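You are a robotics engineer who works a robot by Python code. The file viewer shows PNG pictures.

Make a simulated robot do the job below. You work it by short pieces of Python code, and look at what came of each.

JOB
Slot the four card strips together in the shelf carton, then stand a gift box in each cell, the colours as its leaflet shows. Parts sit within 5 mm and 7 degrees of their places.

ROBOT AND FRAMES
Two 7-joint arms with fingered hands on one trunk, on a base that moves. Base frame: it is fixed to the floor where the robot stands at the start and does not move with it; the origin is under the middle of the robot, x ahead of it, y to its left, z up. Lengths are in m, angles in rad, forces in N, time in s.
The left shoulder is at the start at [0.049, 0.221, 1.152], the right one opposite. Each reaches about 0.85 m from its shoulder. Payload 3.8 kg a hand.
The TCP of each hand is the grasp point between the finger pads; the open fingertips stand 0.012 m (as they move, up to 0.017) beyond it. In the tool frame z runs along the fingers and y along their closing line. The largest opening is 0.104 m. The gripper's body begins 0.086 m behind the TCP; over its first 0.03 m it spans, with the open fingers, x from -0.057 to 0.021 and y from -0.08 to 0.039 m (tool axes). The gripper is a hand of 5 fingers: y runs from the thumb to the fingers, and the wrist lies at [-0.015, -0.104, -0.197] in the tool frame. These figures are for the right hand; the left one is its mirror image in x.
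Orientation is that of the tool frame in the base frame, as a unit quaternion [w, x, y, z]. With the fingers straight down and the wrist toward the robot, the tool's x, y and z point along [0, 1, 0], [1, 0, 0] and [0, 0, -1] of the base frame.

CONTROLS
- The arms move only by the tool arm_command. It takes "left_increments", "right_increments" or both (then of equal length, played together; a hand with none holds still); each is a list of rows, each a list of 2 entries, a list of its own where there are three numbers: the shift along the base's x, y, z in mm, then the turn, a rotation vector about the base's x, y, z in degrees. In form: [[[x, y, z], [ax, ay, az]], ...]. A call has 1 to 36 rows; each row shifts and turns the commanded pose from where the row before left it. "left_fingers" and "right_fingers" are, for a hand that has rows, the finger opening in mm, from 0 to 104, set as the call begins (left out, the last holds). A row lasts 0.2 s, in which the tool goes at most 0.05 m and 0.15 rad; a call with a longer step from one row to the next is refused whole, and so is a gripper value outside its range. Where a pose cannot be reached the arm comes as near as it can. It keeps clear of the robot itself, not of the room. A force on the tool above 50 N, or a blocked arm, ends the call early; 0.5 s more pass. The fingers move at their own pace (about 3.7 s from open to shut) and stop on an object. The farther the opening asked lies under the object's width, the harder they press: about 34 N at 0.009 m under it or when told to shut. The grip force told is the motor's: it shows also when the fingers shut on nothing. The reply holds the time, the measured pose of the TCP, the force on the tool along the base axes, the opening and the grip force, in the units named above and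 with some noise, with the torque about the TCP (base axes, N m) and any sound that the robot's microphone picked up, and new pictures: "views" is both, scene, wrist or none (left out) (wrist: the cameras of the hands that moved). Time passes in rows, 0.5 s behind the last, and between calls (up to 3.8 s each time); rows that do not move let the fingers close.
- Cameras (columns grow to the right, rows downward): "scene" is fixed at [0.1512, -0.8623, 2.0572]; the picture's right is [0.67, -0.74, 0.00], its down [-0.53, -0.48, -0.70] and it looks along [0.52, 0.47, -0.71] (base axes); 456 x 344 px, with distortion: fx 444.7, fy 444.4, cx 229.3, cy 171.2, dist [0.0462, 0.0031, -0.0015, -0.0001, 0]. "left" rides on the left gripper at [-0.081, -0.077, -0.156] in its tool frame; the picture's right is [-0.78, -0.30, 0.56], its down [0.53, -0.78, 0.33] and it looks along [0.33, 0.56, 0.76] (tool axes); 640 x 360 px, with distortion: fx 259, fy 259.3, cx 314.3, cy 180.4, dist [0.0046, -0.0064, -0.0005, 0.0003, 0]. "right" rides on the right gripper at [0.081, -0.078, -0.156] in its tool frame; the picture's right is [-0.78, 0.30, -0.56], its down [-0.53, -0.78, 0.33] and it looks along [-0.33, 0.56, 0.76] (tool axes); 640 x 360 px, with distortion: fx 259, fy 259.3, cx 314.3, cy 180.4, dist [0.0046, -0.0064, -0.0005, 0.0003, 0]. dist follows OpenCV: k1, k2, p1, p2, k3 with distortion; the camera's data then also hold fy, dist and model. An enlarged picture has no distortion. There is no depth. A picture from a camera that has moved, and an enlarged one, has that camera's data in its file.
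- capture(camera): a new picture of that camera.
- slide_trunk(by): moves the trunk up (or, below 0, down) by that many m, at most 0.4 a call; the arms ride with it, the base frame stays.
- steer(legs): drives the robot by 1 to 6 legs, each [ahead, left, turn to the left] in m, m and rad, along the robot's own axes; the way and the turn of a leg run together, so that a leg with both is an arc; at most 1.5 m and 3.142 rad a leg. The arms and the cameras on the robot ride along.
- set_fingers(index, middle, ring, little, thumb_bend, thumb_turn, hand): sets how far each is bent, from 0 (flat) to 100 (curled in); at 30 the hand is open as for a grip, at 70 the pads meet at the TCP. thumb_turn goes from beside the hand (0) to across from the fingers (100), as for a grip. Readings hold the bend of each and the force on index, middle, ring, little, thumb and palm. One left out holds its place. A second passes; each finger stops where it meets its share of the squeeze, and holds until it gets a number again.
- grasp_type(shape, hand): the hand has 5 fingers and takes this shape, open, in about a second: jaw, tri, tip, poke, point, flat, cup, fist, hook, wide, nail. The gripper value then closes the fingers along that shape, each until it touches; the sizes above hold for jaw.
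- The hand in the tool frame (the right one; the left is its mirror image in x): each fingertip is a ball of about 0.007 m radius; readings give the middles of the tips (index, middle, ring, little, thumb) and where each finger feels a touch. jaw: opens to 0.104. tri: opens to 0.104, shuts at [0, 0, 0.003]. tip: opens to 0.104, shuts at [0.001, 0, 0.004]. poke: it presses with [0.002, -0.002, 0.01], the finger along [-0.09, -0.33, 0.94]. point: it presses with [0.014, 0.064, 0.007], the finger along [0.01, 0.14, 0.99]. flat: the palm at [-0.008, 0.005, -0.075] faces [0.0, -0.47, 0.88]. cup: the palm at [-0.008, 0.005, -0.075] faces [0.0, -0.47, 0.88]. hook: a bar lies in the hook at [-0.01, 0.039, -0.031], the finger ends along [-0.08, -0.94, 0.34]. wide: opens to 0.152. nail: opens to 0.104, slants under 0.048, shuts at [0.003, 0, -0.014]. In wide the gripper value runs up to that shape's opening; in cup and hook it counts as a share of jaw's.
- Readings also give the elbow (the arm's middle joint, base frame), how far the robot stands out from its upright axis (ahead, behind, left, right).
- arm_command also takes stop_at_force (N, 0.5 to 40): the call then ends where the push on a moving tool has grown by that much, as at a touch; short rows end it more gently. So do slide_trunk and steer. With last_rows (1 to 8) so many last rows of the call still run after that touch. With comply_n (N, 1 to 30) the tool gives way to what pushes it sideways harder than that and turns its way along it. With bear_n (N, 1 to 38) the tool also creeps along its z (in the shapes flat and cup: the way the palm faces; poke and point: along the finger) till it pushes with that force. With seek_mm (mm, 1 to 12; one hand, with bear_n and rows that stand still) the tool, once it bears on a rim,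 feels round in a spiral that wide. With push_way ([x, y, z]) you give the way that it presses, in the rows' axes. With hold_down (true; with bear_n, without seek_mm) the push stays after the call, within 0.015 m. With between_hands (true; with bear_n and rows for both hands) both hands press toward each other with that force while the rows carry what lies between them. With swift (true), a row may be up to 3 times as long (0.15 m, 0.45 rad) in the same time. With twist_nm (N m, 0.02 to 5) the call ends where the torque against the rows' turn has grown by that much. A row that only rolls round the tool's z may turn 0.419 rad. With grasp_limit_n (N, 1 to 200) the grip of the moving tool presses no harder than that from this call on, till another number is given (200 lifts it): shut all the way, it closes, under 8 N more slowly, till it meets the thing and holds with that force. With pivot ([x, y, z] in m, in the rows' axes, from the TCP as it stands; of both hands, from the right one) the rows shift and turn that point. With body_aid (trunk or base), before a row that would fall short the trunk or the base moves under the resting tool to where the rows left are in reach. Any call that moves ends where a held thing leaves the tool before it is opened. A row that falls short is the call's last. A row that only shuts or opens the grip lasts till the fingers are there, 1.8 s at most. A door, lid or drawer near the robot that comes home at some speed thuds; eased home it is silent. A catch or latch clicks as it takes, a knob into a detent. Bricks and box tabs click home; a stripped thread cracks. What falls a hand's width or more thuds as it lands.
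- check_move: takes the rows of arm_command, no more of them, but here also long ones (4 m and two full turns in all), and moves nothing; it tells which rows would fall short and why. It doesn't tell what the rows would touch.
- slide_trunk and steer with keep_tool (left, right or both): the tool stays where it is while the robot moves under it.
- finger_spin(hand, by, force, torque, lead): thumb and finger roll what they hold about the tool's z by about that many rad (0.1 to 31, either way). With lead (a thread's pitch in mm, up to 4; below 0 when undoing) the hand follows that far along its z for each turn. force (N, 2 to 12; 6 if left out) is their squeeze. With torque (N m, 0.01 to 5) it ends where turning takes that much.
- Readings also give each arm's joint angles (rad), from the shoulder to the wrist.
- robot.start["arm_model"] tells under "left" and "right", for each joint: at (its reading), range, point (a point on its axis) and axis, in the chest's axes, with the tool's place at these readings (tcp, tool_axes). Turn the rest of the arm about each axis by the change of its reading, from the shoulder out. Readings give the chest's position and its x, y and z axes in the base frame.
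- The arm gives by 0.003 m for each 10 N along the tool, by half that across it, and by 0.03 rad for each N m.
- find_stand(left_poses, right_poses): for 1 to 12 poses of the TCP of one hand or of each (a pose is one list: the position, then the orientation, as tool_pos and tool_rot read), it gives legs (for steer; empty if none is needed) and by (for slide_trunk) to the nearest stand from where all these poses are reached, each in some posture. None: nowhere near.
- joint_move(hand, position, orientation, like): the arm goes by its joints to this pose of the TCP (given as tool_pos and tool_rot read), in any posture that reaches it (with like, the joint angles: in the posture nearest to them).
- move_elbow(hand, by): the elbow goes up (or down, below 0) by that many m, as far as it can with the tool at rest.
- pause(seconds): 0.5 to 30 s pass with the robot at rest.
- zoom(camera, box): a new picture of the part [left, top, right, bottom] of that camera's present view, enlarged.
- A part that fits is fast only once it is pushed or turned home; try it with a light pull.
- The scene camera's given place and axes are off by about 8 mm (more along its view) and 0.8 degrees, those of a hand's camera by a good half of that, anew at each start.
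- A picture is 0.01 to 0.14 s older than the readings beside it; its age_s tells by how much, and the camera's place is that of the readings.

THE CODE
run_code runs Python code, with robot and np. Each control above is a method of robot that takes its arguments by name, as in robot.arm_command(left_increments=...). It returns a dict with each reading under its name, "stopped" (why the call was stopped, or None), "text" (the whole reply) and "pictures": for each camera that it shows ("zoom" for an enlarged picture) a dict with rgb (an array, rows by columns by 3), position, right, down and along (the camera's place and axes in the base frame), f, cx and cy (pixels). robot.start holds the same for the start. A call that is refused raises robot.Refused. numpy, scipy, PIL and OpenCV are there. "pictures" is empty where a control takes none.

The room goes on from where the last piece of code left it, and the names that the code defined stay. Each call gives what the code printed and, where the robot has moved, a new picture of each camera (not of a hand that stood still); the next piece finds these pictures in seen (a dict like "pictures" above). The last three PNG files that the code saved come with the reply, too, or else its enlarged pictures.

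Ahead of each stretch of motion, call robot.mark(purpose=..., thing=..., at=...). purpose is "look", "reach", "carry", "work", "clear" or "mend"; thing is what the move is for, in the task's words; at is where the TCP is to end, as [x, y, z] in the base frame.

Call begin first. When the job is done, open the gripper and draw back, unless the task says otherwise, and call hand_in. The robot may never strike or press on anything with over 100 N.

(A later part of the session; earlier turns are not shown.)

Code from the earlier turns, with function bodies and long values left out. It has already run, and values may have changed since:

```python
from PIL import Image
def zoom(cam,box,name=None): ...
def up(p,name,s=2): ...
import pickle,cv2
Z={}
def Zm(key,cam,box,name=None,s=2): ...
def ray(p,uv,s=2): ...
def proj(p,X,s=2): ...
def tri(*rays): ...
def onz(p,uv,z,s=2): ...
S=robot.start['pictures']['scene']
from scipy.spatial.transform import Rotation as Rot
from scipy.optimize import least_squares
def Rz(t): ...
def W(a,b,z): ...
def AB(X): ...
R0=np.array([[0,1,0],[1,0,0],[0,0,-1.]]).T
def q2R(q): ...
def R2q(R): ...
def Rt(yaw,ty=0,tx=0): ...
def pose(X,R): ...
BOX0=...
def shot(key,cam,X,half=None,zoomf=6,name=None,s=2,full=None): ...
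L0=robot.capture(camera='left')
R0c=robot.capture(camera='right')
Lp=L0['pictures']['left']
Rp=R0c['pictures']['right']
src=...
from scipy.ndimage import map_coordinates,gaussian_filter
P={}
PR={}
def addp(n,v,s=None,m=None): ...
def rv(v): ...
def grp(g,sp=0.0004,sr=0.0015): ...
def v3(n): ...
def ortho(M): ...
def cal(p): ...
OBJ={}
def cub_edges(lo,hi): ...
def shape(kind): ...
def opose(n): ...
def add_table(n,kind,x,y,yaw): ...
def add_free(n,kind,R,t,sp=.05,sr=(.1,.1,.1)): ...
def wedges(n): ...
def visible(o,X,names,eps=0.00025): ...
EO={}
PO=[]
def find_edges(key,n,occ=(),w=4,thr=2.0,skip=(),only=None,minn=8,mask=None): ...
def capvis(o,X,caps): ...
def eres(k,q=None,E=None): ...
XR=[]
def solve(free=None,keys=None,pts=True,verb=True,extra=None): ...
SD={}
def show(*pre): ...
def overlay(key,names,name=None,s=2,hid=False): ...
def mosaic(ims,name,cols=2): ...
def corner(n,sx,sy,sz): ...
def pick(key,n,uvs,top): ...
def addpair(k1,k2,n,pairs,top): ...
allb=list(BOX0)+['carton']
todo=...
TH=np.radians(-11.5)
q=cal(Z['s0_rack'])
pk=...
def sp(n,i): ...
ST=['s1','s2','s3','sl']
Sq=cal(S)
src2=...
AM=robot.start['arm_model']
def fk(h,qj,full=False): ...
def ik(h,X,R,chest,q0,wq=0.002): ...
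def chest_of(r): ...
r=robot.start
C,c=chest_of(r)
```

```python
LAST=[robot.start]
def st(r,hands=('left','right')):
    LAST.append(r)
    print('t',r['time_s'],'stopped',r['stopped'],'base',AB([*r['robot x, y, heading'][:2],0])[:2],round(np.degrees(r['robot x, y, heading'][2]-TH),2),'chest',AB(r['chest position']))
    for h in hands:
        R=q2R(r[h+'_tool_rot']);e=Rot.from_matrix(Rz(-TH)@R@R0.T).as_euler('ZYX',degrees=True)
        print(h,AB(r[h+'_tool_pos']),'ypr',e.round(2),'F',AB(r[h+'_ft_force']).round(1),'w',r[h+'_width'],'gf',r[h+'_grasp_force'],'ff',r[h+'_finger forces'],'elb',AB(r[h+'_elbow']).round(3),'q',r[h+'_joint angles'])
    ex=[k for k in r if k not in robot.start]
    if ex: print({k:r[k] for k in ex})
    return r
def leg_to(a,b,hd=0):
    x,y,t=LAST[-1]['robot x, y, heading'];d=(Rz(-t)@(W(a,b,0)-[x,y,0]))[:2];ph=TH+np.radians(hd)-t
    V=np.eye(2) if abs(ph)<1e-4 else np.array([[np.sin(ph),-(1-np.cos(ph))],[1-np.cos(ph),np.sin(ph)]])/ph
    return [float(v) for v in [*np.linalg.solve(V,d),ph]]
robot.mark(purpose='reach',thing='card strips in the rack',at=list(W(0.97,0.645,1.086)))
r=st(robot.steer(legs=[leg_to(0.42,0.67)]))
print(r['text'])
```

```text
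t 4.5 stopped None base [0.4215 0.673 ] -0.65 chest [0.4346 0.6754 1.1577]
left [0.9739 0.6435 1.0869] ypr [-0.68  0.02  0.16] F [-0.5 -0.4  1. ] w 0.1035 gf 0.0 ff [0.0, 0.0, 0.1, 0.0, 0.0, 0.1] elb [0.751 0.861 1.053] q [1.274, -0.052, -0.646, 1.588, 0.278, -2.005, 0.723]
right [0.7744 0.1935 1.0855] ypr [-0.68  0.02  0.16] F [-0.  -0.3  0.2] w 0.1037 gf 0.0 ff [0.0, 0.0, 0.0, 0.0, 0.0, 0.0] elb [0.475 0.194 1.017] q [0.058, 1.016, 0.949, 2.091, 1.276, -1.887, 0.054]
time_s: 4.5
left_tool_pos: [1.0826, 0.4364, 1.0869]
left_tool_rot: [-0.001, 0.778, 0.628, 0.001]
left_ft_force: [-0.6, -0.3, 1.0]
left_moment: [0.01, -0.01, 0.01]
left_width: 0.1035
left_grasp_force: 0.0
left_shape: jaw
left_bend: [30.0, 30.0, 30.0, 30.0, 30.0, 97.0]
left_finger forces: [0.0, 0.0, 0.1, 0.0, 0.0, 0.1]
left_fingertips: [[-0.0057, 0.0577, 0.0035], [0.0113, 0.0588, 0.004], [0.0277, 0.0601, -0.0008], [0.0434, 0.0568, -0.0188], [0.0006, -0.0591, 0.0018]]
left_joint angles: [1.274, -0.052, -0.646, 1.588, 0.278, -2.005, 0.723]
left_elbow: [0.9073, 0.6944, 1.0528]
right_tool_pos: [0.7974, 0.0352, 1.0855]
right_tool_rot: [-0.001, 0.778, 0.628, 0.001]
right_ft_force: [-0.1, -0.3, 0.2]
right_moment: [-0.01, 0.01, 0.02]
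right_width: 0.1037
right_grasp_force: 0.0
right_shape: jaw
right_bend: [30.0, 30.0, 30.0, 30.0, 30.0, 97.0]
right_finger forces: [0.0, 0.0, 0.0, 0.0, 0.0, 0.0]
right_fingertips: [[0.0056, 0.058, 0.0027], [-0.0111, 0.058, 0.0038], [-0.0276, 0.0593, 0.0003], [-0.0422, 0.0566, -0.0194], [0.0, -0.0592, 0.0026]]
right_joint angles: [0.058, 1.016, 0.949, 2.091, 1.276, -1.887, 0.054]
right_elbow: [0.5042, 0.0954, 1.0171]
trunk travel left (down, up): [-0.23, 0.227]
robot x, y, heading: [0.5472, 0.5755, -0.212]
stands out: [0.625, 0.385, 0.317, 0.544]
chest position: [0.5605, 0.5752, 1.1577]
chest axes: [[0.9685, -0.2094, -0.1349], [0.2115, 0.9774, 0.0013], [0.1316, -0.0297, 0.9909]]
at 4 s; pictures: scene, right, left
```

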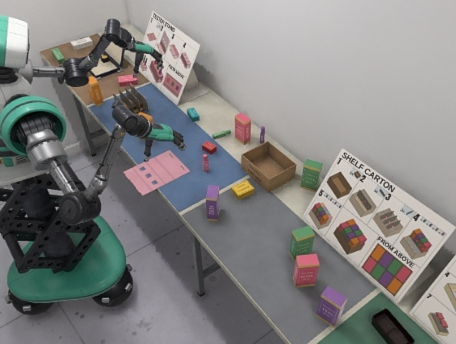

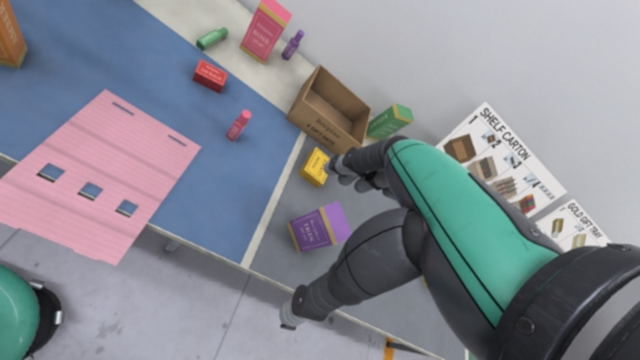

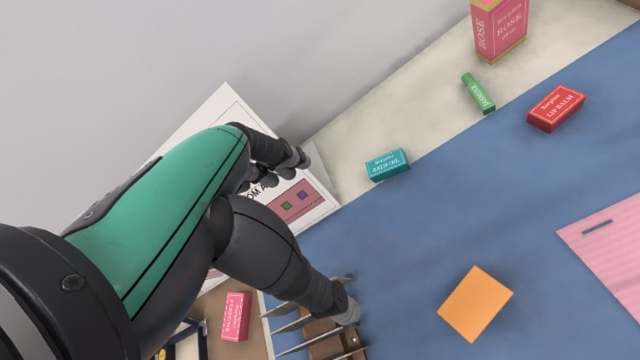

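```python
def toolT(r,h): return q2R(r[h+'_tool_rot']),np.array(r[h+'_tool_pos'])
def hand_caps(r):
    out=[]
    for h in('left','right'):
        m=np.array([-1 if h=='left' else 1,1,1]);R,t=toolT(r,h);tips=np.array(r[h+'_fingertips']);L=[]
        def chain(a,b,ra,rb,n=7):
            for s in np.linspace(0,1,n):L.append([*(a+(b-a)*s),ra+(rb-ra)*s])
        for i,x in enumerate([.012,-.008,-.028,-.046]):
            b=np.array([x,.02,-.075])*m;d=tips[i]-b;dl=np.linalg.norm(d);nn=np.array([0,d[2],-d[1]])/max(dl,1e-6)
            mid=b+d*.55+nn*np.sqrt(max(.048**2-(dl/2)**2,0))*.8
            chain(b,mid,.013,.012);chain(mid,tips[i],.012,.009)
        chain(np.array([0,-.035,-.085])*m,tips[4]*.6+np.array([0,-.02,-.034]),.022,.014);chain(tips[4]*.6+np.array([0,-.02,-.034]),tips[4],.014,.010)
        chain(np.array([-.012,.005,-.092])*m,np.array([-.015,-.104,-.197])*m,.032,.036)
        L=np.array(L);L[:,:3]=L[:,:3]@R.T+t;out.append(L)
    return np.vstack(out)
def objshot(tag,cam,n,margin=1.25,zmax=6,pts=None,g=None):
    f=robot.capture(camera=cam)['pictures'][cam];f['cam']=cam;H,Wd=f['rgb'].shape[:2]
    X=wedges(n).reshape(-1,3) if pts is None else np.array(pts)
    uv=proj(cal(f),X,1);uv=np.clip(uv,0,[Wd,H]);lo,hi=uv.min(0),uv.max(0);c=(lo+hi)/2
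    k=min(zmax,Wd/max((hi-lo)[0]*margin,1),H/max((hi-lo)[1]*margin,1));k=max(k,1.0);w,h=Wd/k/2,H/k/2
    u=np.clip(c[0],w,Wd-w);v=np.clip(c[1],h,H-h)
    p=robot.zoom(camera=cam,box=[float(u-w),float(v-h),float(u+w),float(v+h)])['pictures']['zoom']
    key=f'{cam[0]}{tag}_{n}';p['cam']=cam;p['caps']=hand_caps(LAST[-1]);Z[key]=p
    if cam!='scene':p['grp']=f'g{tag if g is None else g}{cam[0]}';grp(p['grp'])
    return key
new=[(objshot(1,'right',n),n) for n in['carton','roseB','irisN','jasB','amberM']]+[(objshot(1,'left',n),n) for n in['amberM','roseB']]
kk=objshot(1,'left','rack',pts=np.vstack([wedges(n).reshape(-1,3) for n in ST]))
mosaic([overlay(k,allb+ST,s=1) for k in [k for k,n in new]+[kk]],'a.png')
Zm('s1_body','scene',[0,130,220,344],'b.png')
for r_ in LAST:
  for h in('left','right'):
    p=(r_['pictures'] if r_ is robot.start else seen)[h];R,t=toolT(r_,h);print(h,(p['position']-t)@R,(np.array([p['right'],p['down'],p['along']])@R).ravel())
```

```text
left [-0.0816 -0.0758 -0.1557] [-0.7748 -0.2958  0.5589  0.535  -0.7779  0.3299  0.3371  0.5545  0.7609]
right [ 0.08   -0.0778 -0.1557] [-0.7773  0.2974 -0.5543 -0.5353 -0.7757  0.3342 -0.3306  0.5565  0.7622]
left [-0.0812 -0.0781 -0.156 ] [-0.7773 -0.2945  0.556   0.5333 -0.7772  0.334   0.3338  0.5561  0.7612]
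right [ 0.0806 -0.0773 -0.155 ] [-0.7749  0.2967 -0.5582 -0.5359 -0.7767  0.331  -0.3353  0.5555  0.7609]
at 4 s; pictures: a.png, b.png
```

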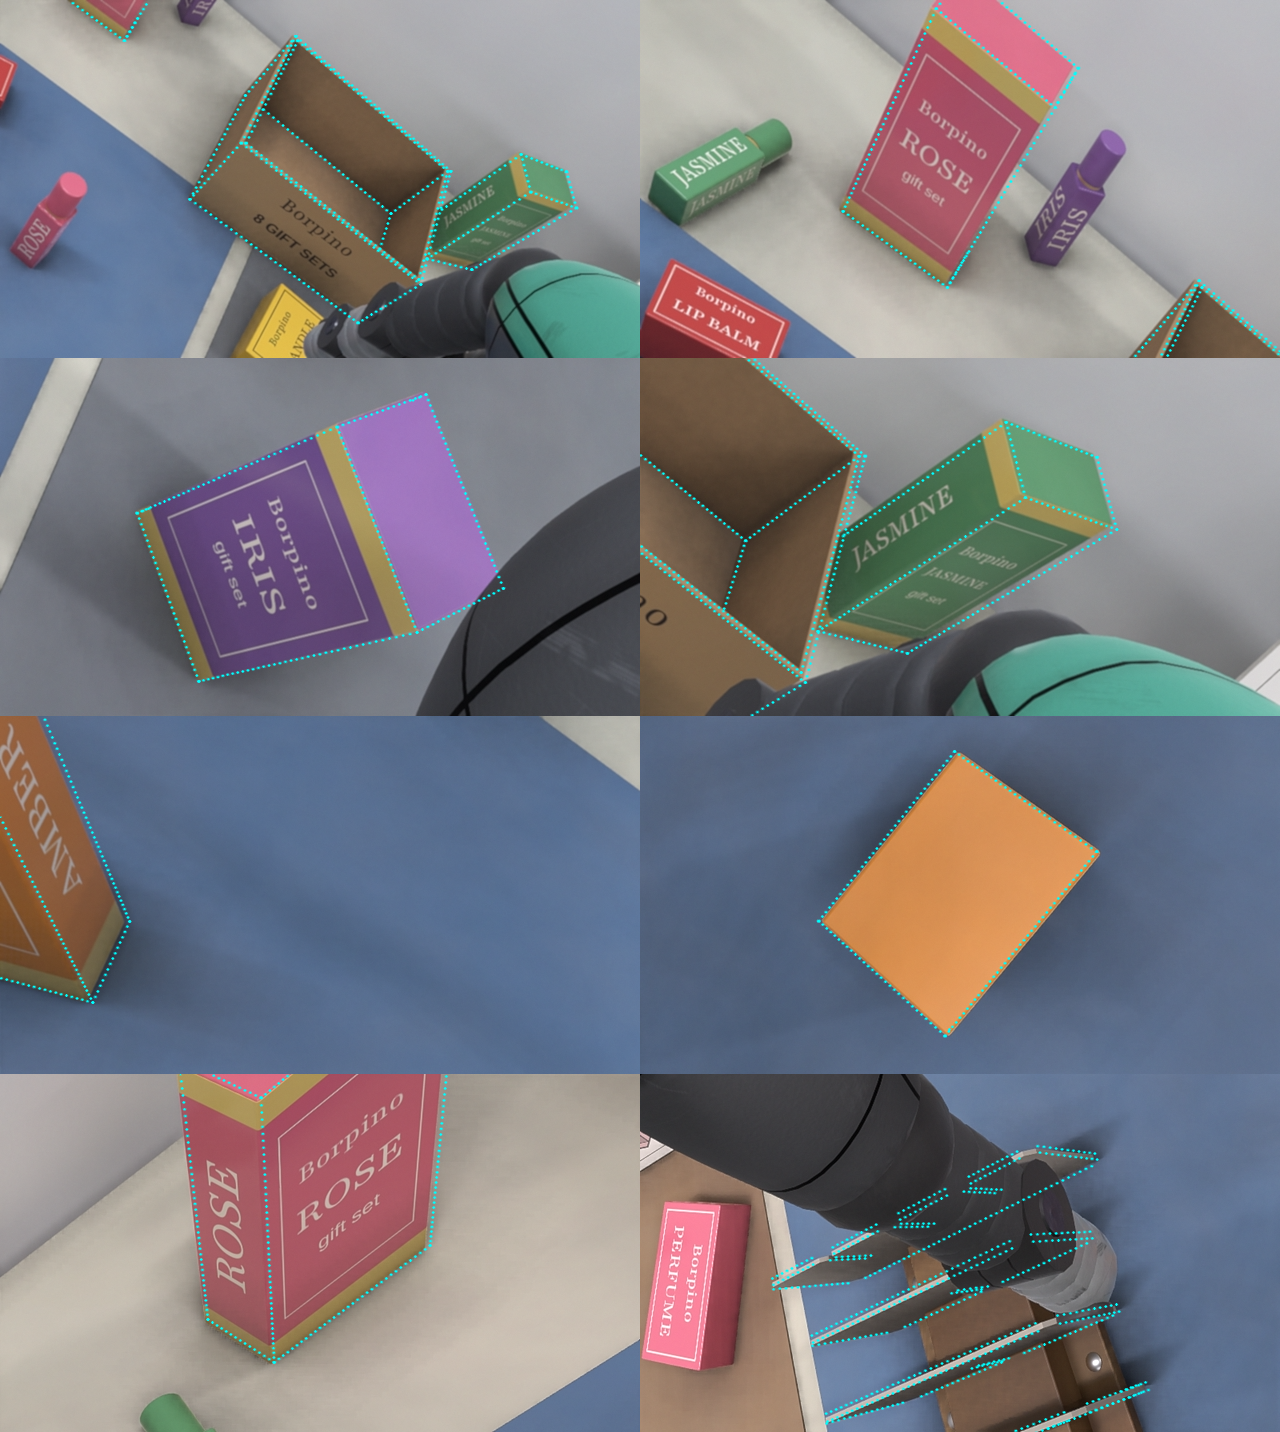

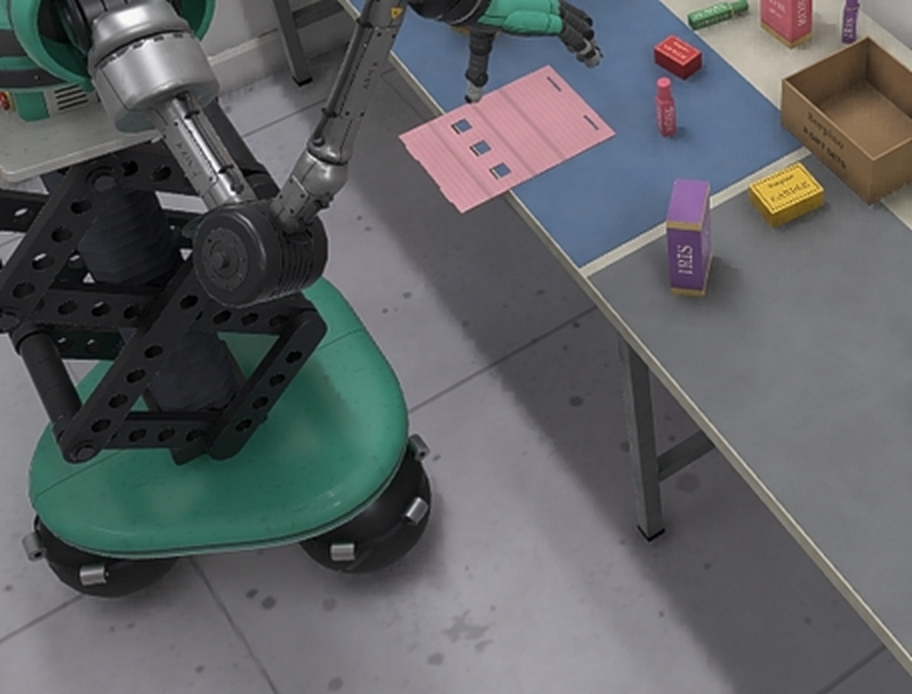

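```python
for h in('left','right'): print(seen[h]['position'],seen[h]['right'],seen[h]['down'],seen[h]['along'])
print([find_edges(k,n,allb,w=5) for k,n in new if n!='carton']);solve(pts=True)
P['s.t']=.002;PR['s.t']=(.002,.001);P['s.w']=.003;PR['s.w']=(.003,.001)
print([find_edges(k,n,allb,w=1.5) for k,n in new]);solve(pts=True)
show('scene','left','right','zt','box','c.','carton','g0l','g0r','g1l','g1r','s.')
overlay(kk,ST,'a.png')
```

```text
[0.9891 0.3731 1.2427] [-0.4517 -0.6961 -0.5581] [-0.6471  0.6862 -0.3323] [ 0.6142  0.2111 -0.7604]
[0.7388 0.1299 1.2407] [ 0.1264 -0.8216  0.5559] [-0.8722 -0.359  -0.3323] [ 0.4725 -0.4428 -0.762 ]
[8, 7, 6, 4, 4, 5]
cost 311.4 n 516
[15, 8, 7, 7, 4, 4, 5]
cost 320.2 n 548
scene.t0=-3.49±2.87  scene.r0=0.80±0.03  scene.t1=-1.74±2.73  scene.r1=-0.16±0.06  scene.t2=-2.43±4.41  scene.r2=0.46±0.05  scene.f=2.56±1.66
left.t0=4.24±2.74  left.r0=0.22±0.09  left.t1=0.42±2.70  left.r1=0.14±0.07  left.t2=1.05±3.51  left.r2=-0.31±0.08  left.f=-0.71±1.74
right.t0=1.12±2.82  right.r0=-0.41±0.08  right.t1=-1.57±2.68  right.r1=-0.23±0.07  right.t2=-3.07±3.46  right.r2=0.26±0.08  right.f=-0.88±1.27
zt=803.10±3.27
box.l=61.34±0.09  box.w=36.57±0.07  box.h=121.14±0.22
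c.a=135.04±0.24  c.b=171.25±0.25  c.h=75.27±0.19  c.t=3.03±0.09  c.fl=3.01±0.46
carton.x=1177.27±2.58  carton.y=-122.56±2.38  carton.yaw=-11.61±0.08
g0l.t0=0.11±0.38  g0l.r0=0.03±0.07  g0l.t1=-0.19±0.38  g0l.r1=0.06±0.07  g0l.t2=-0.07±0.36  g0l.r2=0.09±0.06
g0r.t0=-0.09±0.38  g0r.r0=-0.01±0.07  g0r.t1=0.16±0.39  g0r.r1=0.06±0.07  g0r.t2=0.08±0.38  g0r.r2=0.09±0.07
g1l.t0=-0.09±0.38  g1l.r0=-0.06±0.07  g1l.t1=0.19±0.38  g1l.r1=-0.05±0.07  g1l.t2=0.04±0.36  g1l.r2=-0.09±0.06
g1r.t0=0.07±0.38  g1r.r0=0.01±0.07  g1r.t1=-0.18±0.39  g1r.r1=-0.05±0.06  g1r.t2=-0.06±0.38  g1r.r2=-0.10±0.07
s.t=2.00±1.00  s.h=71.32±0.68  s.long=166.22±1.42  s.short=130.77±0.94  s.w=3.00±1.00  s.p=41.97±0.80  s.c=5.72±0.35  s.base=7.91±2.84
at 4 s; pictures: a.png
```

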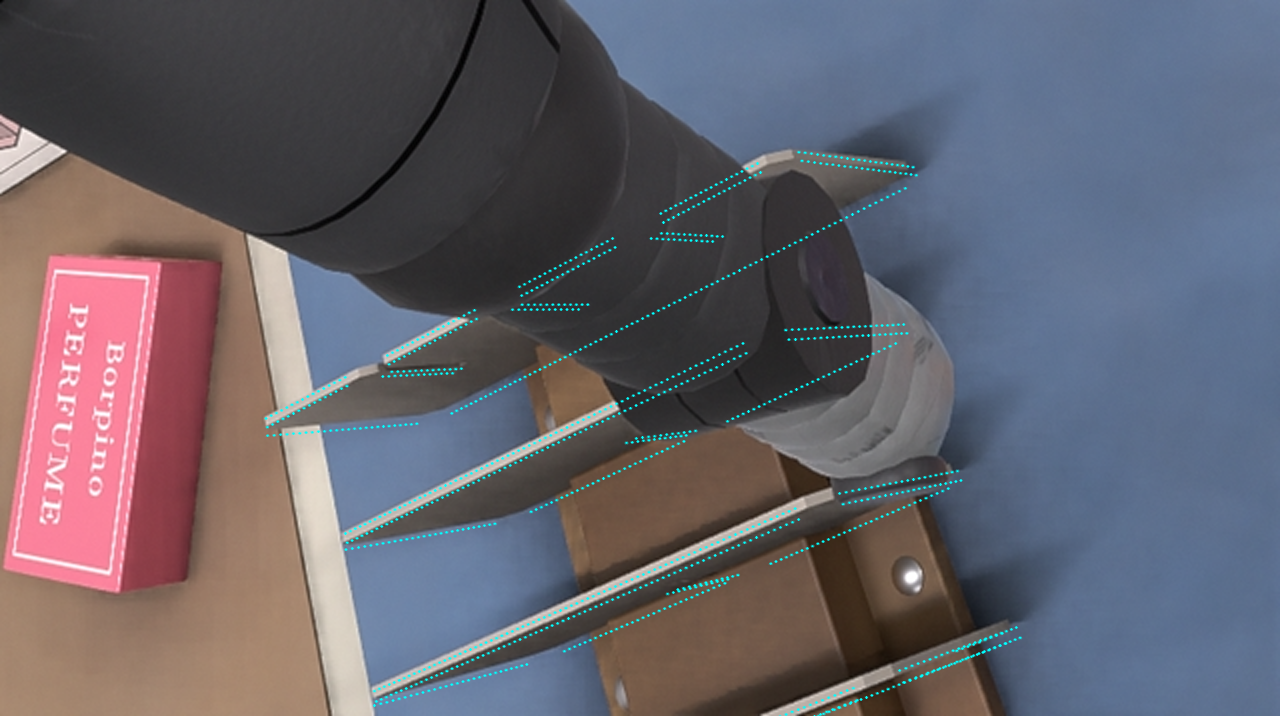

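```python
CT={'left':(ortho(np.array([[-.776,-.296,.557],[.535,-.777,.332],[.334,.556,.761]]).T),np.array([-.081,-.0773,-.1557])),
    'right':(ortho(np.array([[-.776,.296,-.557],[-.535,-.777,.332],[-.334,.556,.761]]).T),np.array([.0807,-.0777,-.1557]))}
def toolcam(p):
    q=dict(p);R,t=CT[p['cam']];q.update(position=t,right=R[:,0],down=R[:,1],along=R[:,2],Rn=R,grp=None);return q
def ball_outline(q,C,rad,n=60):
    d=C-q['position'];L=np.linalg.norm(d);d/=L;e1=np.cross(d,[1,0,0]);e1/=np.linalg.norm(e1);e2=np.cross(d,e1);a=np.linspace(0,2*np.pi,n)
    return C+rad*(np.outer(np.cos(a),e1)+np.outer(np.sin(a),e2))
def tipov(key,s=2,rad=.007):
    p=Z[key];q=cal(toolcam(p));im=cv2.resize(p['rgb'],None,fx=s,fy=s,interpolation=cv2.INTER_CUBIC)
    for C in p['tips']:
        for uv in proj(q,ball_outline(q,C,rad),s):cv2.circle(im,(int(uv[0]*16),int(uv[1]*16)),14,(255,255,0),-1,cv2.LINE_AA,4)
    return im
ims=[]
for h in('left','right'):
    R,t=toolT(LAST[-1],h);tips=np.array(LAST[-1][h+'_fingertips'])
    for nm,ii in(('f',[0,1,2]),('t',[4])):
        k=objshot(1,h,'tip'+nm,pts=tips[ii]@R.T+t);Z[k]['tips']=tips;ims.append(tipov(k)[:,300:980])
mosaic(ims,'a.png')
```

```text
at 4 s; pictures: a.png
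```

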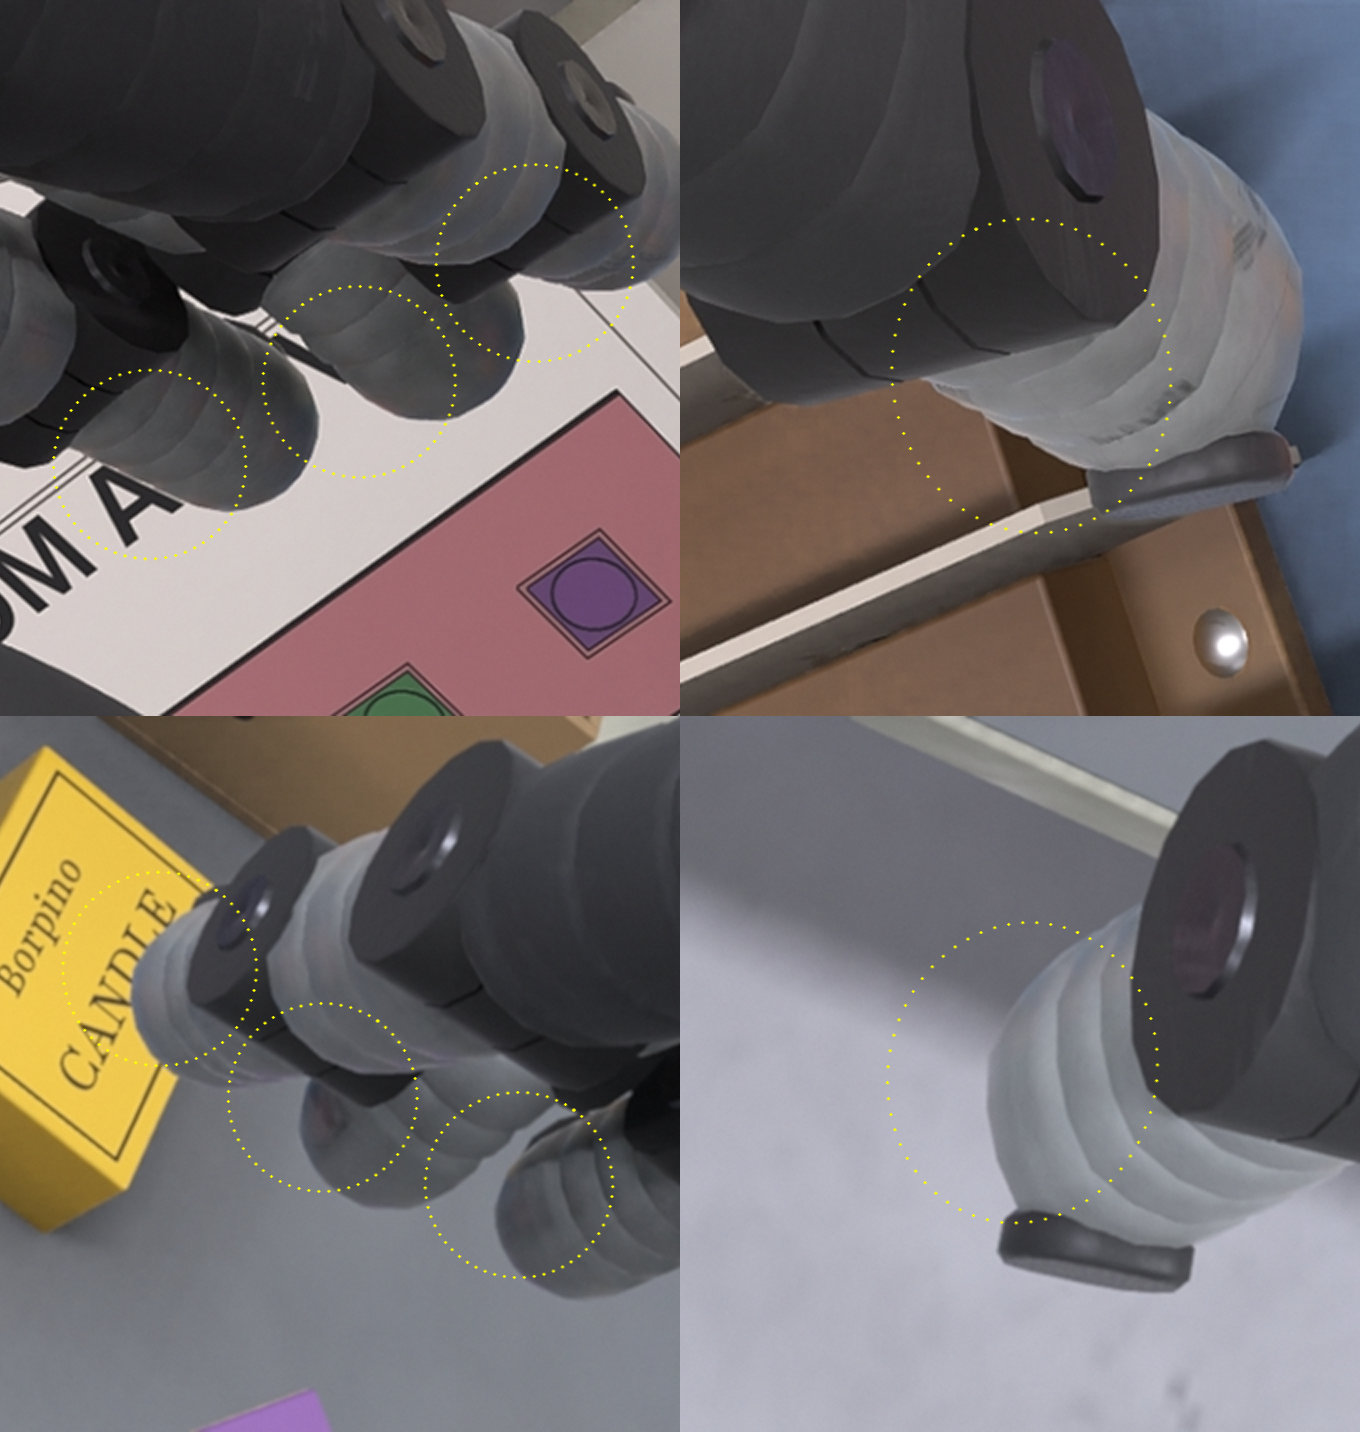

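```python
TIP=[]
def addtip(key,i,pts,dx,dy):
    for u,v in pts: TIP.append((key,i,(u+300-dx,v-dy)))
addtip('l1_tipf',1,[(524,335),(512,375),(485,403),(440,420),(400,413),(517,295)],0,0)
addtip('l1_tipf',2,[(318,425),(305,470),(270,503),(230,512),(305,385)],0,0)
addtip('l1_tipf',0,[(620,290),(660,275)],0,0)
addtip('l1_tipt',4,[(1303,290),(1297,360),(1275,425),(1110,470)],680,0)
addtip('r1_tipf',0,[(133,1000),(140,965),(140,1035),(175,1072),(215,1087)],0,716)
addtip('r1_tipf',1,[(301,1125),(312,1168),(345,1198),(385,1208),(308,1090)],0,716)
addtip('r1_tipf',2,[(496,1215),(508,1260),(545,1290),(585,1298),(505,1175)],0,716)
addtip('r1_tipt',4,[(987,1090),(995,1150),(1015,1205),(1160,1243)],680,716)
addp('tip.f',.007,.0005);addp('tip.h',.0075,.001)
for h in('left','right'):
    for i in range(3):addp(f'tipo{h}.t{i}',0,.0005)
def tipres():
    out=[];Q={}
    for key,i,uv in TIP:
        p=Z[key]
        if key not in Q:Q[key]=cal(toolcam(p))
        o,d=ray(Q[key],uv);out.append((np.linalg.norm(np.cross(p['tips'][i]+v3(f"tipo{p['cam']}.t")-o,d))-P['tip.h' if i==4 else 'tip.f'])/.0003)
    return np.array(out)
XR.append(tipres)
solve();print(tipres().round(1));show('scene','left','right','zt','box','c.','carton','tip')
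for w in(3,1.5):
    print([find_edges(kk,n,ST,w=w) for n in ST]);solve(free=['s.','s1','s2','s3','sl','rack'],keys=[k for k in EO if k[1] in ST])
show('s.','s1','s2','s3','sl','rack')
for n in ST+allb: print(n,AB(opose(n)[1]))
overlay(kk,ST,'a.png')
```

```text
cost 373.3 n 592
[-0.4 -0.4 -0.6 -0.   0.1 -0.2  1.2  2.   2.5  2.1 -0.7 -2.7 -3.   0.6 -0.5  0.2 -0.3  1.   1.   1.  -0.  -0.1 -0.5 -0.4 -0.8 -0.9 -0.3 -0.7  0.2  0.2  0.5
 -0.8 -0.3 -0.5  0.8  0. ]
scene.t0=-9.44±1.30  scene.r0=0.80±0.03  scene.t1=-4.41±1.00  scene.r1=-0.10±0.04  scene.t2=-1.70±2.77  scene.r2=0.53±0.04  scene.f=2.60±1.64
left.t0=-1.06±0.49  left.r0=0.26±0.08  left.t1=4.11±0.52  left.r1=0.13±0.07  left.t2=2.90±0.83  left.r2=-0.18±0.07  left.f=-0.76±1.61
right.t0=-3.96±0.50  right.r0=-0.47±0.07  right.t1=-4.15±0.52  right.r1=-0.21±0.07  right.t2=-5.34±0.82  right.r2=0.34±0.07  right.f=-1.62±1.19
zt=802.61±0.79
box.l=61.43±0.07  box.w=36.63±0.06  box.h=121.34±0.19
c.a=135.26±0.21  c.b=171.53±0.20  c.h=75.38±0.18  c.t=3.04±0.09  c.fl=3.03±0.47
carton.x=1177.98±0.75  carton.y=-117.07±0.60  carton.yaw=-11.70±0.06
tip.f=6.48±0.17  tip.h=7.32±0.28  tipoleft.t0=-0.45±0.45  tipoleft.t1=0.07±0.44  tipoleft.t2=0.30±0.44  tiporight.t0=0.26±0.45  tiporight.t1=-0.06±0.44  tiporight.t2=-0.30±0.44
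[3, 4, 2, 2]
cost 108.0 n 141
[3, 3, 1, 2]
cost 74.8 n 137
s.t=1.96±0.15  s.h=71.48±0.67  s.long=167.05±1.23  s.short=130.34±0.85  s.w=3.03±0.96  s.p=41.96±0.79  s.c=5.70±0.34  s.base=8.83±0.79
s1.t0=1041.31±0.30  s1.r0=0.00±0.03  s1.t1=631.20±0.88  s1.r1=-0.25±0.11  s1.t2=882.92±0.64  s1.r2=-0.12±0.15
s2.t0=1072.19±0.30  s2.r0=0.00±0.03  s2.t1=624.99±0.90  s2.r1=-1.19±0.26  s2.t2=882.92±0.64  s2.r2=-0.26±0.14
s3.t0=1104.79±0.55  s3.r0=0.00±0.03  s3.t1=618.35±0.99  s3.r1=-0.28±0.59  s3.t2=882.91±0.65  s3.r2=-0.56±0.20
sl.t0=1135.10±0.64  sl.r0=-0.00±0.03  sl.t1=612.52±0.89  sl.r1=-0.10±0.23  sl.t2=882.92±0.65  sl.r2=-0.23±0.20
rack.yaw=-11.79±0.16
s1 [0.8946 0.8261 0.8829]
s2 [0.9261 0.8262 0.8829]
s3 [0.9593 0.8262 0.8829]
sl [0.9902 0.8265 0.8829]
amberL [0.8388 0.9709 0.8026]
amberM [0.8975 0.5931 0.8026]
irisN [0.8826 0.0751 0.8026]
roseB [1.2213 0.3404 0.8026]
jasB [ 1.2583 -0.0345  0.8026]
jasR [ 1.0142 -0.2422  0.8026]
roseR [ 0.9532 -0.3258  0.8026]
irisR [ 0.9275 -0.458   0.8026]
carton [1.1777 0.1201 0.8026]
at 4 s; pictures: a.png
```

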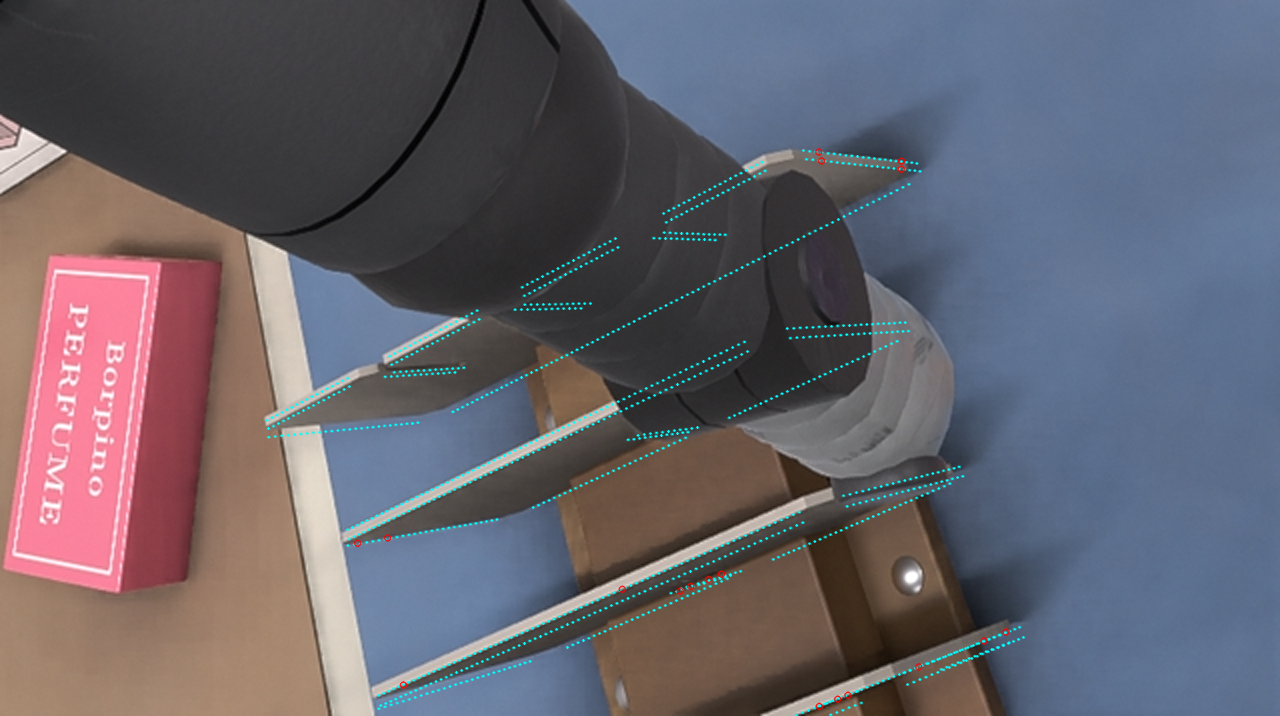

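```python
for n in ST: EO.pop((kk,n),None)
for n,i,uv in [('sl',1,(766,166)),('sl',2,(794,159)),('sl',3,(908,170)),('sl',0,(265,426)),('s2',0,(372,698)),('s2',1,(803,508)),('s1',1,(862,686)),('s1',2,(893,677)),('s1',3,(1009,629)),('s3',0,(341,546))]:
    PO.append((kk,lambda n=n,i=i:sp(n,i),np.array(uv,float),2.5))
solve(free=['s.','s1','s2','s3','sl','rack'],keys=[]);show('s.','s1','sl','rack')
for n in ST: print(n,AB(opose(n)[1]))
src3=r'''
from scipy.spatial.transform import Slerp
def cur(h):
    R,t=toolT(LAST[-1],h)
    p=robot.capture(camera=h)['pictures'][h];Rc=ortho(np.array([p['right'],p['down'],p['along']]).T)@CT[h][0].T
    Rm=ortho(.3*R+.7*Rc);return Rm,.4*t+.6*(p['position']-Rm@CT[h][1])
def dense(start,wps,blend=0.04):
    Xs=[start[1]]+[np.array(w[0],float) for w in wps];Rs=[start[0]]
    for w in wps:Rs.append(Rs[-1] if w[1] is None else w[1])
    Xs=np.array(Xs);RR=Rot.from_matrix(np.array(Rs))
    d=np.maximum(np.maximum(np.linalg.norm(np.diff(Xs,axis=0),axis=1),(RR[1:]*RR[:-1].inv()).magnitude()/3),1e-5);s=np.r_[0,np.cumsum(d)]
    u=np.linspace(0,s[-1],400);sl=Slerp(s,RR);X=np.stack([np.interp(u,s,Xs[:,i]) for i in range(3)],1)
    for k in range(1,len(s)-1):
        b=min(blend,d[k-1]/2,d[k]/2);m=abs(u-s[k])<b;tt=((u[m]-s[k]+b)/(2*b))[:,None]
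        A=Xs[k]+(Xs[k-1]-Xs[k])*b/d[k-1];B=Xs[k]+(Xs[k+1]-Xs[k])*b/d[k]
        X[m]=(1-tt)**2*A+2*tt*(1-tt)*Xs[k]+tt**2*B
    return u,X,sl
def prof(n):
    k=min(3,max(1,n//3));v=np.minimum(np.minimum(np.arange(1,n+1),np.arange(n,0,-1))/(k+.5),1);return np.r_[0,np.cumsum(v)]/v.sum()
def plan(step=0.04,n=None,blend=.04,start=None,**hands):
    D={h:dense((start or {}).get(h) or cur(h),w,blend) for h,w in hands.items()};L=max(d[0][-1] for d in D.values())
    if n is None:
        n=1
        while np.diff(prof(n)).max()*L>step and n<36:n+=1
    out={}
    for h,(u,X,sl) in D.items():
        uu=np.clip(prof(n)*u[-1],0,u[-1]);XX=np.stack([np.interp(uu,u,X[:,i]) for i in range(3)],1);RR=sl(uu)
        out[h+'_increments']=[[(1000*(XX[i+1]-XX[i])).round(3).tolist(),(RR[i+1]*RR[i].inv()).as_rotvec(degrees=True).round(4).tolist()] for i in range(n)]
    return out
def chk(rows): 
    t=robot.check_move(**rows)['text'];print(len(list(rows.values())[0]),'rows:',t);return t
def still(n): return [[[0,0,0],[0,0,0]]]*n
'''
open('mv.py','w').write(src3);exec(src3)
rows=plan(left=[(W(0.8946,0.826,0.935),Rt(-0.3))],right=[(W(0.90,0.47,1.07),Rt(0))]);chk(rows)
chk(plan(left=[(W(0.8946,0.826,0.935),Rt(-0.3)),(W(0.8946,0.826,0.867),None)]))
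chk(plan(left=[(W(0.8946,0.826,0.935),Rt(-0.3)),(W(0.90,1.05,1.06),None)],right=[(W(0.99,0.79,1.0),Rt(0)),(W(0.99,0.79,0.867),Rt(0))]))
for h,X in(('left',W(0.8946,0.826,0.867)),('right',W(0.99,0.79,0.867))):
    q,e,el=ik(h,X,Rt(0),chest_of(LAST[-1]),np.array(LAST[-1][h+'_joint angles']));print(q,e,AB(el))
```

```text
cost 80.4 n 139
s.t=2.00±1.00  s.h=69.88±0.54  s.long=165.74±0.81  s.short=130.64±0.64  s.w=3.00±1.00  s.p=42.01±0.79  s.c=5.09±0.25  s.base=7.48±0.54
s1.t0=1043.88±0.61  s1.r0=0.00±0.03  s1.t1=634.09±0.49  s1.r1=-0.01±0.36  s1.t2=879.96±0.48  s1.r2=-0.06±0.23
sl.t0=1137.11±0.62  sl.r0=0.00±0.03  sl.t1=615.04±0.51  sl.r1=0.19±0.40  sl.t2=879.97±0.49  sl.r2=-0.20±0.17
rack.yaw=-11.68±0.18
s1 [0.8965 0.8295 0.88  ]
s2 [0.9282 0.8292 0.88  ]
s3 [0.9598 0.8296 0.88  ]
sl [0.9917 0.8294 0.88  ]
11 rows: every row is in reach
left fingertips at the last pose, as now bent (base frame): [[1.097, 0.614, 0.932], [1.102, 0.631, 0.931], [1.106, 0.647, 0.935], [1.107, 0.663, 0.954], [0.984, 0.644, 0.933]]
right fingertips at the last pose, as now bent (base frame): [[1.033, 0.276, 1.067], [1.031, 0.259, 1.066], [1.028, 0.243, 1.07], [1.023, 0.228, 1.089], [0.918, 0.294, 1.068]]
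11 rows: every row is in reach
left fingertips at the last pose, as now bent (base frame): [[1.097, 0.615, 0.864], [1.102, 0.631, 0.863], [1.106, 0.647, 0.867], [1.106, 0.663, 0.886], [0.984, 0.645, 0.865]]
22 rows: every row is in reach
left fingertips at the last pose, as now bent (base frame): [[1.147, 0.833, 1.057], [1.152, 0.849, 1.056], [1.156, 0.866, 1.06], [1.156, 0.881, 1.079], [1.034, 0.863, 1.058]]
right fingertips at the last pose, as now bent (base frame): [[1.185, 0.572, 0.864], [1.183, 0.555, 0.863], [1.179, 0.538, 0.867], [1.175, 0.524, 0.886], [1.069, 0.59, 0.865]]
[ 0.4008  0.5401 -0.4361  2.2195  0.275  -1.6274  0.6539] 4.708404159960711e-05 [0.5718 1.0347 0.9121]
[ 0.8403 -0.283  -0.7114  1.2911 -0.1683 -1.5198  0.7374] 7.890159578363744e-05 [0.6678 0.5519 0.9576]
at 4 s; pictures: scene
```

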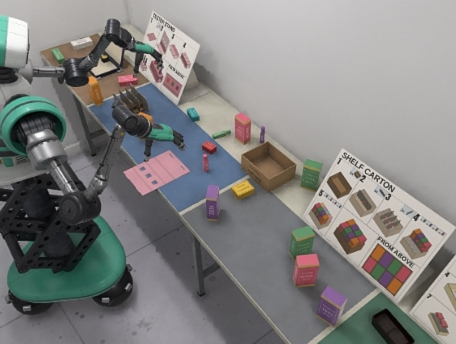

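```python
robot.mark(purpose='reach',thing='card strips in the rack',at=list(W(0.8965,0.829,0.925)))
robot.grasp_type(shape='tri',hand='left');r=st(robot.grasp_type(shape='tri',hand='right'))
print(r['left_bend'],r['left_fingertips'])
rows=plan(left=[(W(0.8965,0.829,0.97),Rt(-0.2)),(W(0.8965,0.829,0.925),None)],right=[(W(0.92,0.50,1.05),Rt(0))])
r=st(robot.arm_command(**rows,left_fingers=16,right_fingers=16))
print(r['left_bend'],r['left_fingertips'],r['right_fingertips'])
```

```text
t 6.3 stopped None base [0.4214 0.6729] -0.65 chest [0.4348 0.6765 1.1578]
left [0.9726 0.6448 1.0879] ypr [-0.68  0.    0.  ] F [ 0.4 -0.5 -0.1] w 0.102 gf 0.1 ff [0.0, 0.0, 0.1, 0.0, 0.1, 0.0] elb [0.751 0.861 1.053] q [1.274, -0.052, -0.646, 1.588, 0.278, -2.005, 0.723]
right [0.7744 0.1953 1.0845] ypr [-0.68  0.09  0.07] F [0.5 0.1 0.2] w 0.1024 gf 0.1 ff [0.1, 0.0, 0.0, 0.0, 0.0, 0.0] elb [0.475 0.194 1.017] q [0.058, 1.016, 0.949, 2.091, 1.276, -1.887, 0.054]
[31.0, 30.0, 95.0, 96.0, 30.0, 97.0] [[-0.0073, 0.0575, 0.0028], [0.0092, 0.0588, 0.0046], [0.0248, -0.0071, -0.0549], [0.0365, -0.0089, -0.0621], [0.0, -0.0594, 0.0017]]
t 9.3 stopped None base [0.4214 0.6729] -0.65 chest [0.4349 0.6765 1.1577]
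left [0.8984 0.8311 0.9259] ypr [-0.11  0.02  0.16] F [ 0.7 -0.4 -0.1] w 0.0141 gf 0.0 ff [0.1, 0.0, 0.1, 0.0, 0.0, 0.1] elb [0.625 1.111 1.02 ] q [0.88, 0.908, -0.791, 2.251, 0.665, -1.581, 0.997]
right [0.9198 0.5011 1.0526] ypr [-0.27  0.18  0.14] F [-0.  -0.3 -0.3] w 0.0144 gf 0.0 ff [0.0, 0.1, 0.0, 0.0, 0.1, 0.1] elb [0.592 0.258 1.333] q [-0.356, 2.349, 0.665, 2.105, 1.555, -0.915, 1.171]
{"left joints allow a turn about the tool's z of": [4.014, -1.92], "right joints allow a turn about the tool's z of": [1.222, -2.443]}
[64.0, 64.0, 95.0, 96.0, 64.0, 100.0] [[-0.0087, 0.0144, 0.0041], [0.0093, 0.0146, 0.0042], [0.0248, -0.0071, -0.0549], [0.0365, -0.0089, -0.0621], [-0.0004, -0.0162, 0.0017]] [[0.009, 0.0139, 0.0032], [-0.0086, 0.0144, 0.0042], [-0.0238, -0.0071, -0.0551], [-0.0354, -0.0089, -0.0627], [-0.0002, -0.0173, 0.0033]]
at 9 s; pictures: scene, right, left
```

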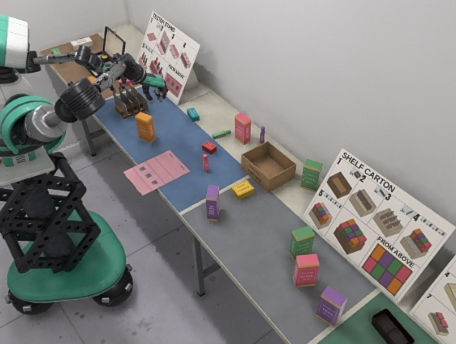

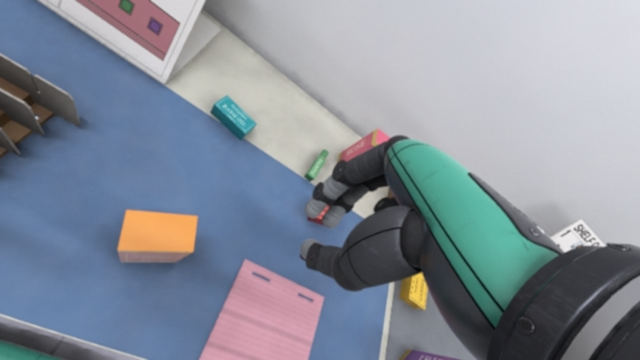

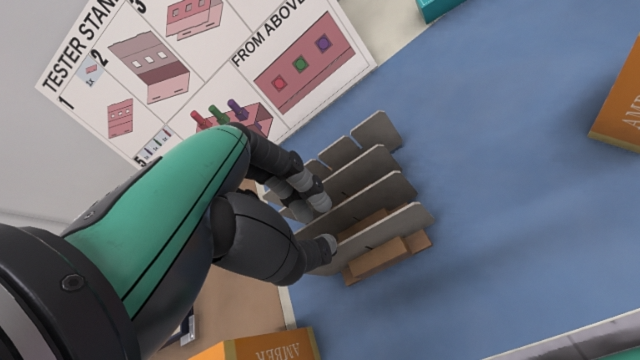

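```python
allS=lambda:np.vstack([wedges(n).reshape(-1,3) for n in ST])
k2=objshot(2,'left','rack',pts=allS(),margin=1.05)
new=[(objshot(2,'right','amberM'),'amberM'),(objshot(2,'left','amberM'),'amberM'),(objshot(2,'left','amberL'),'amberL'),(objshot(2,'right','roseB'),'roseB')]
k2r=objshot(2,'right','rack',pts=allS(),margin=1.05);k2s=objshot(2,'scene','rack',pts=allS())
mosaic([overlay(k,allb+ST,s=1) for k in [k for k,n in new]],'a.png');overlay(k2,ST,'b.png',3);overlay(k2r,ST,'c.png',2)
```

```text
at 9 s; pictures: a.png, b.png, c.png
```

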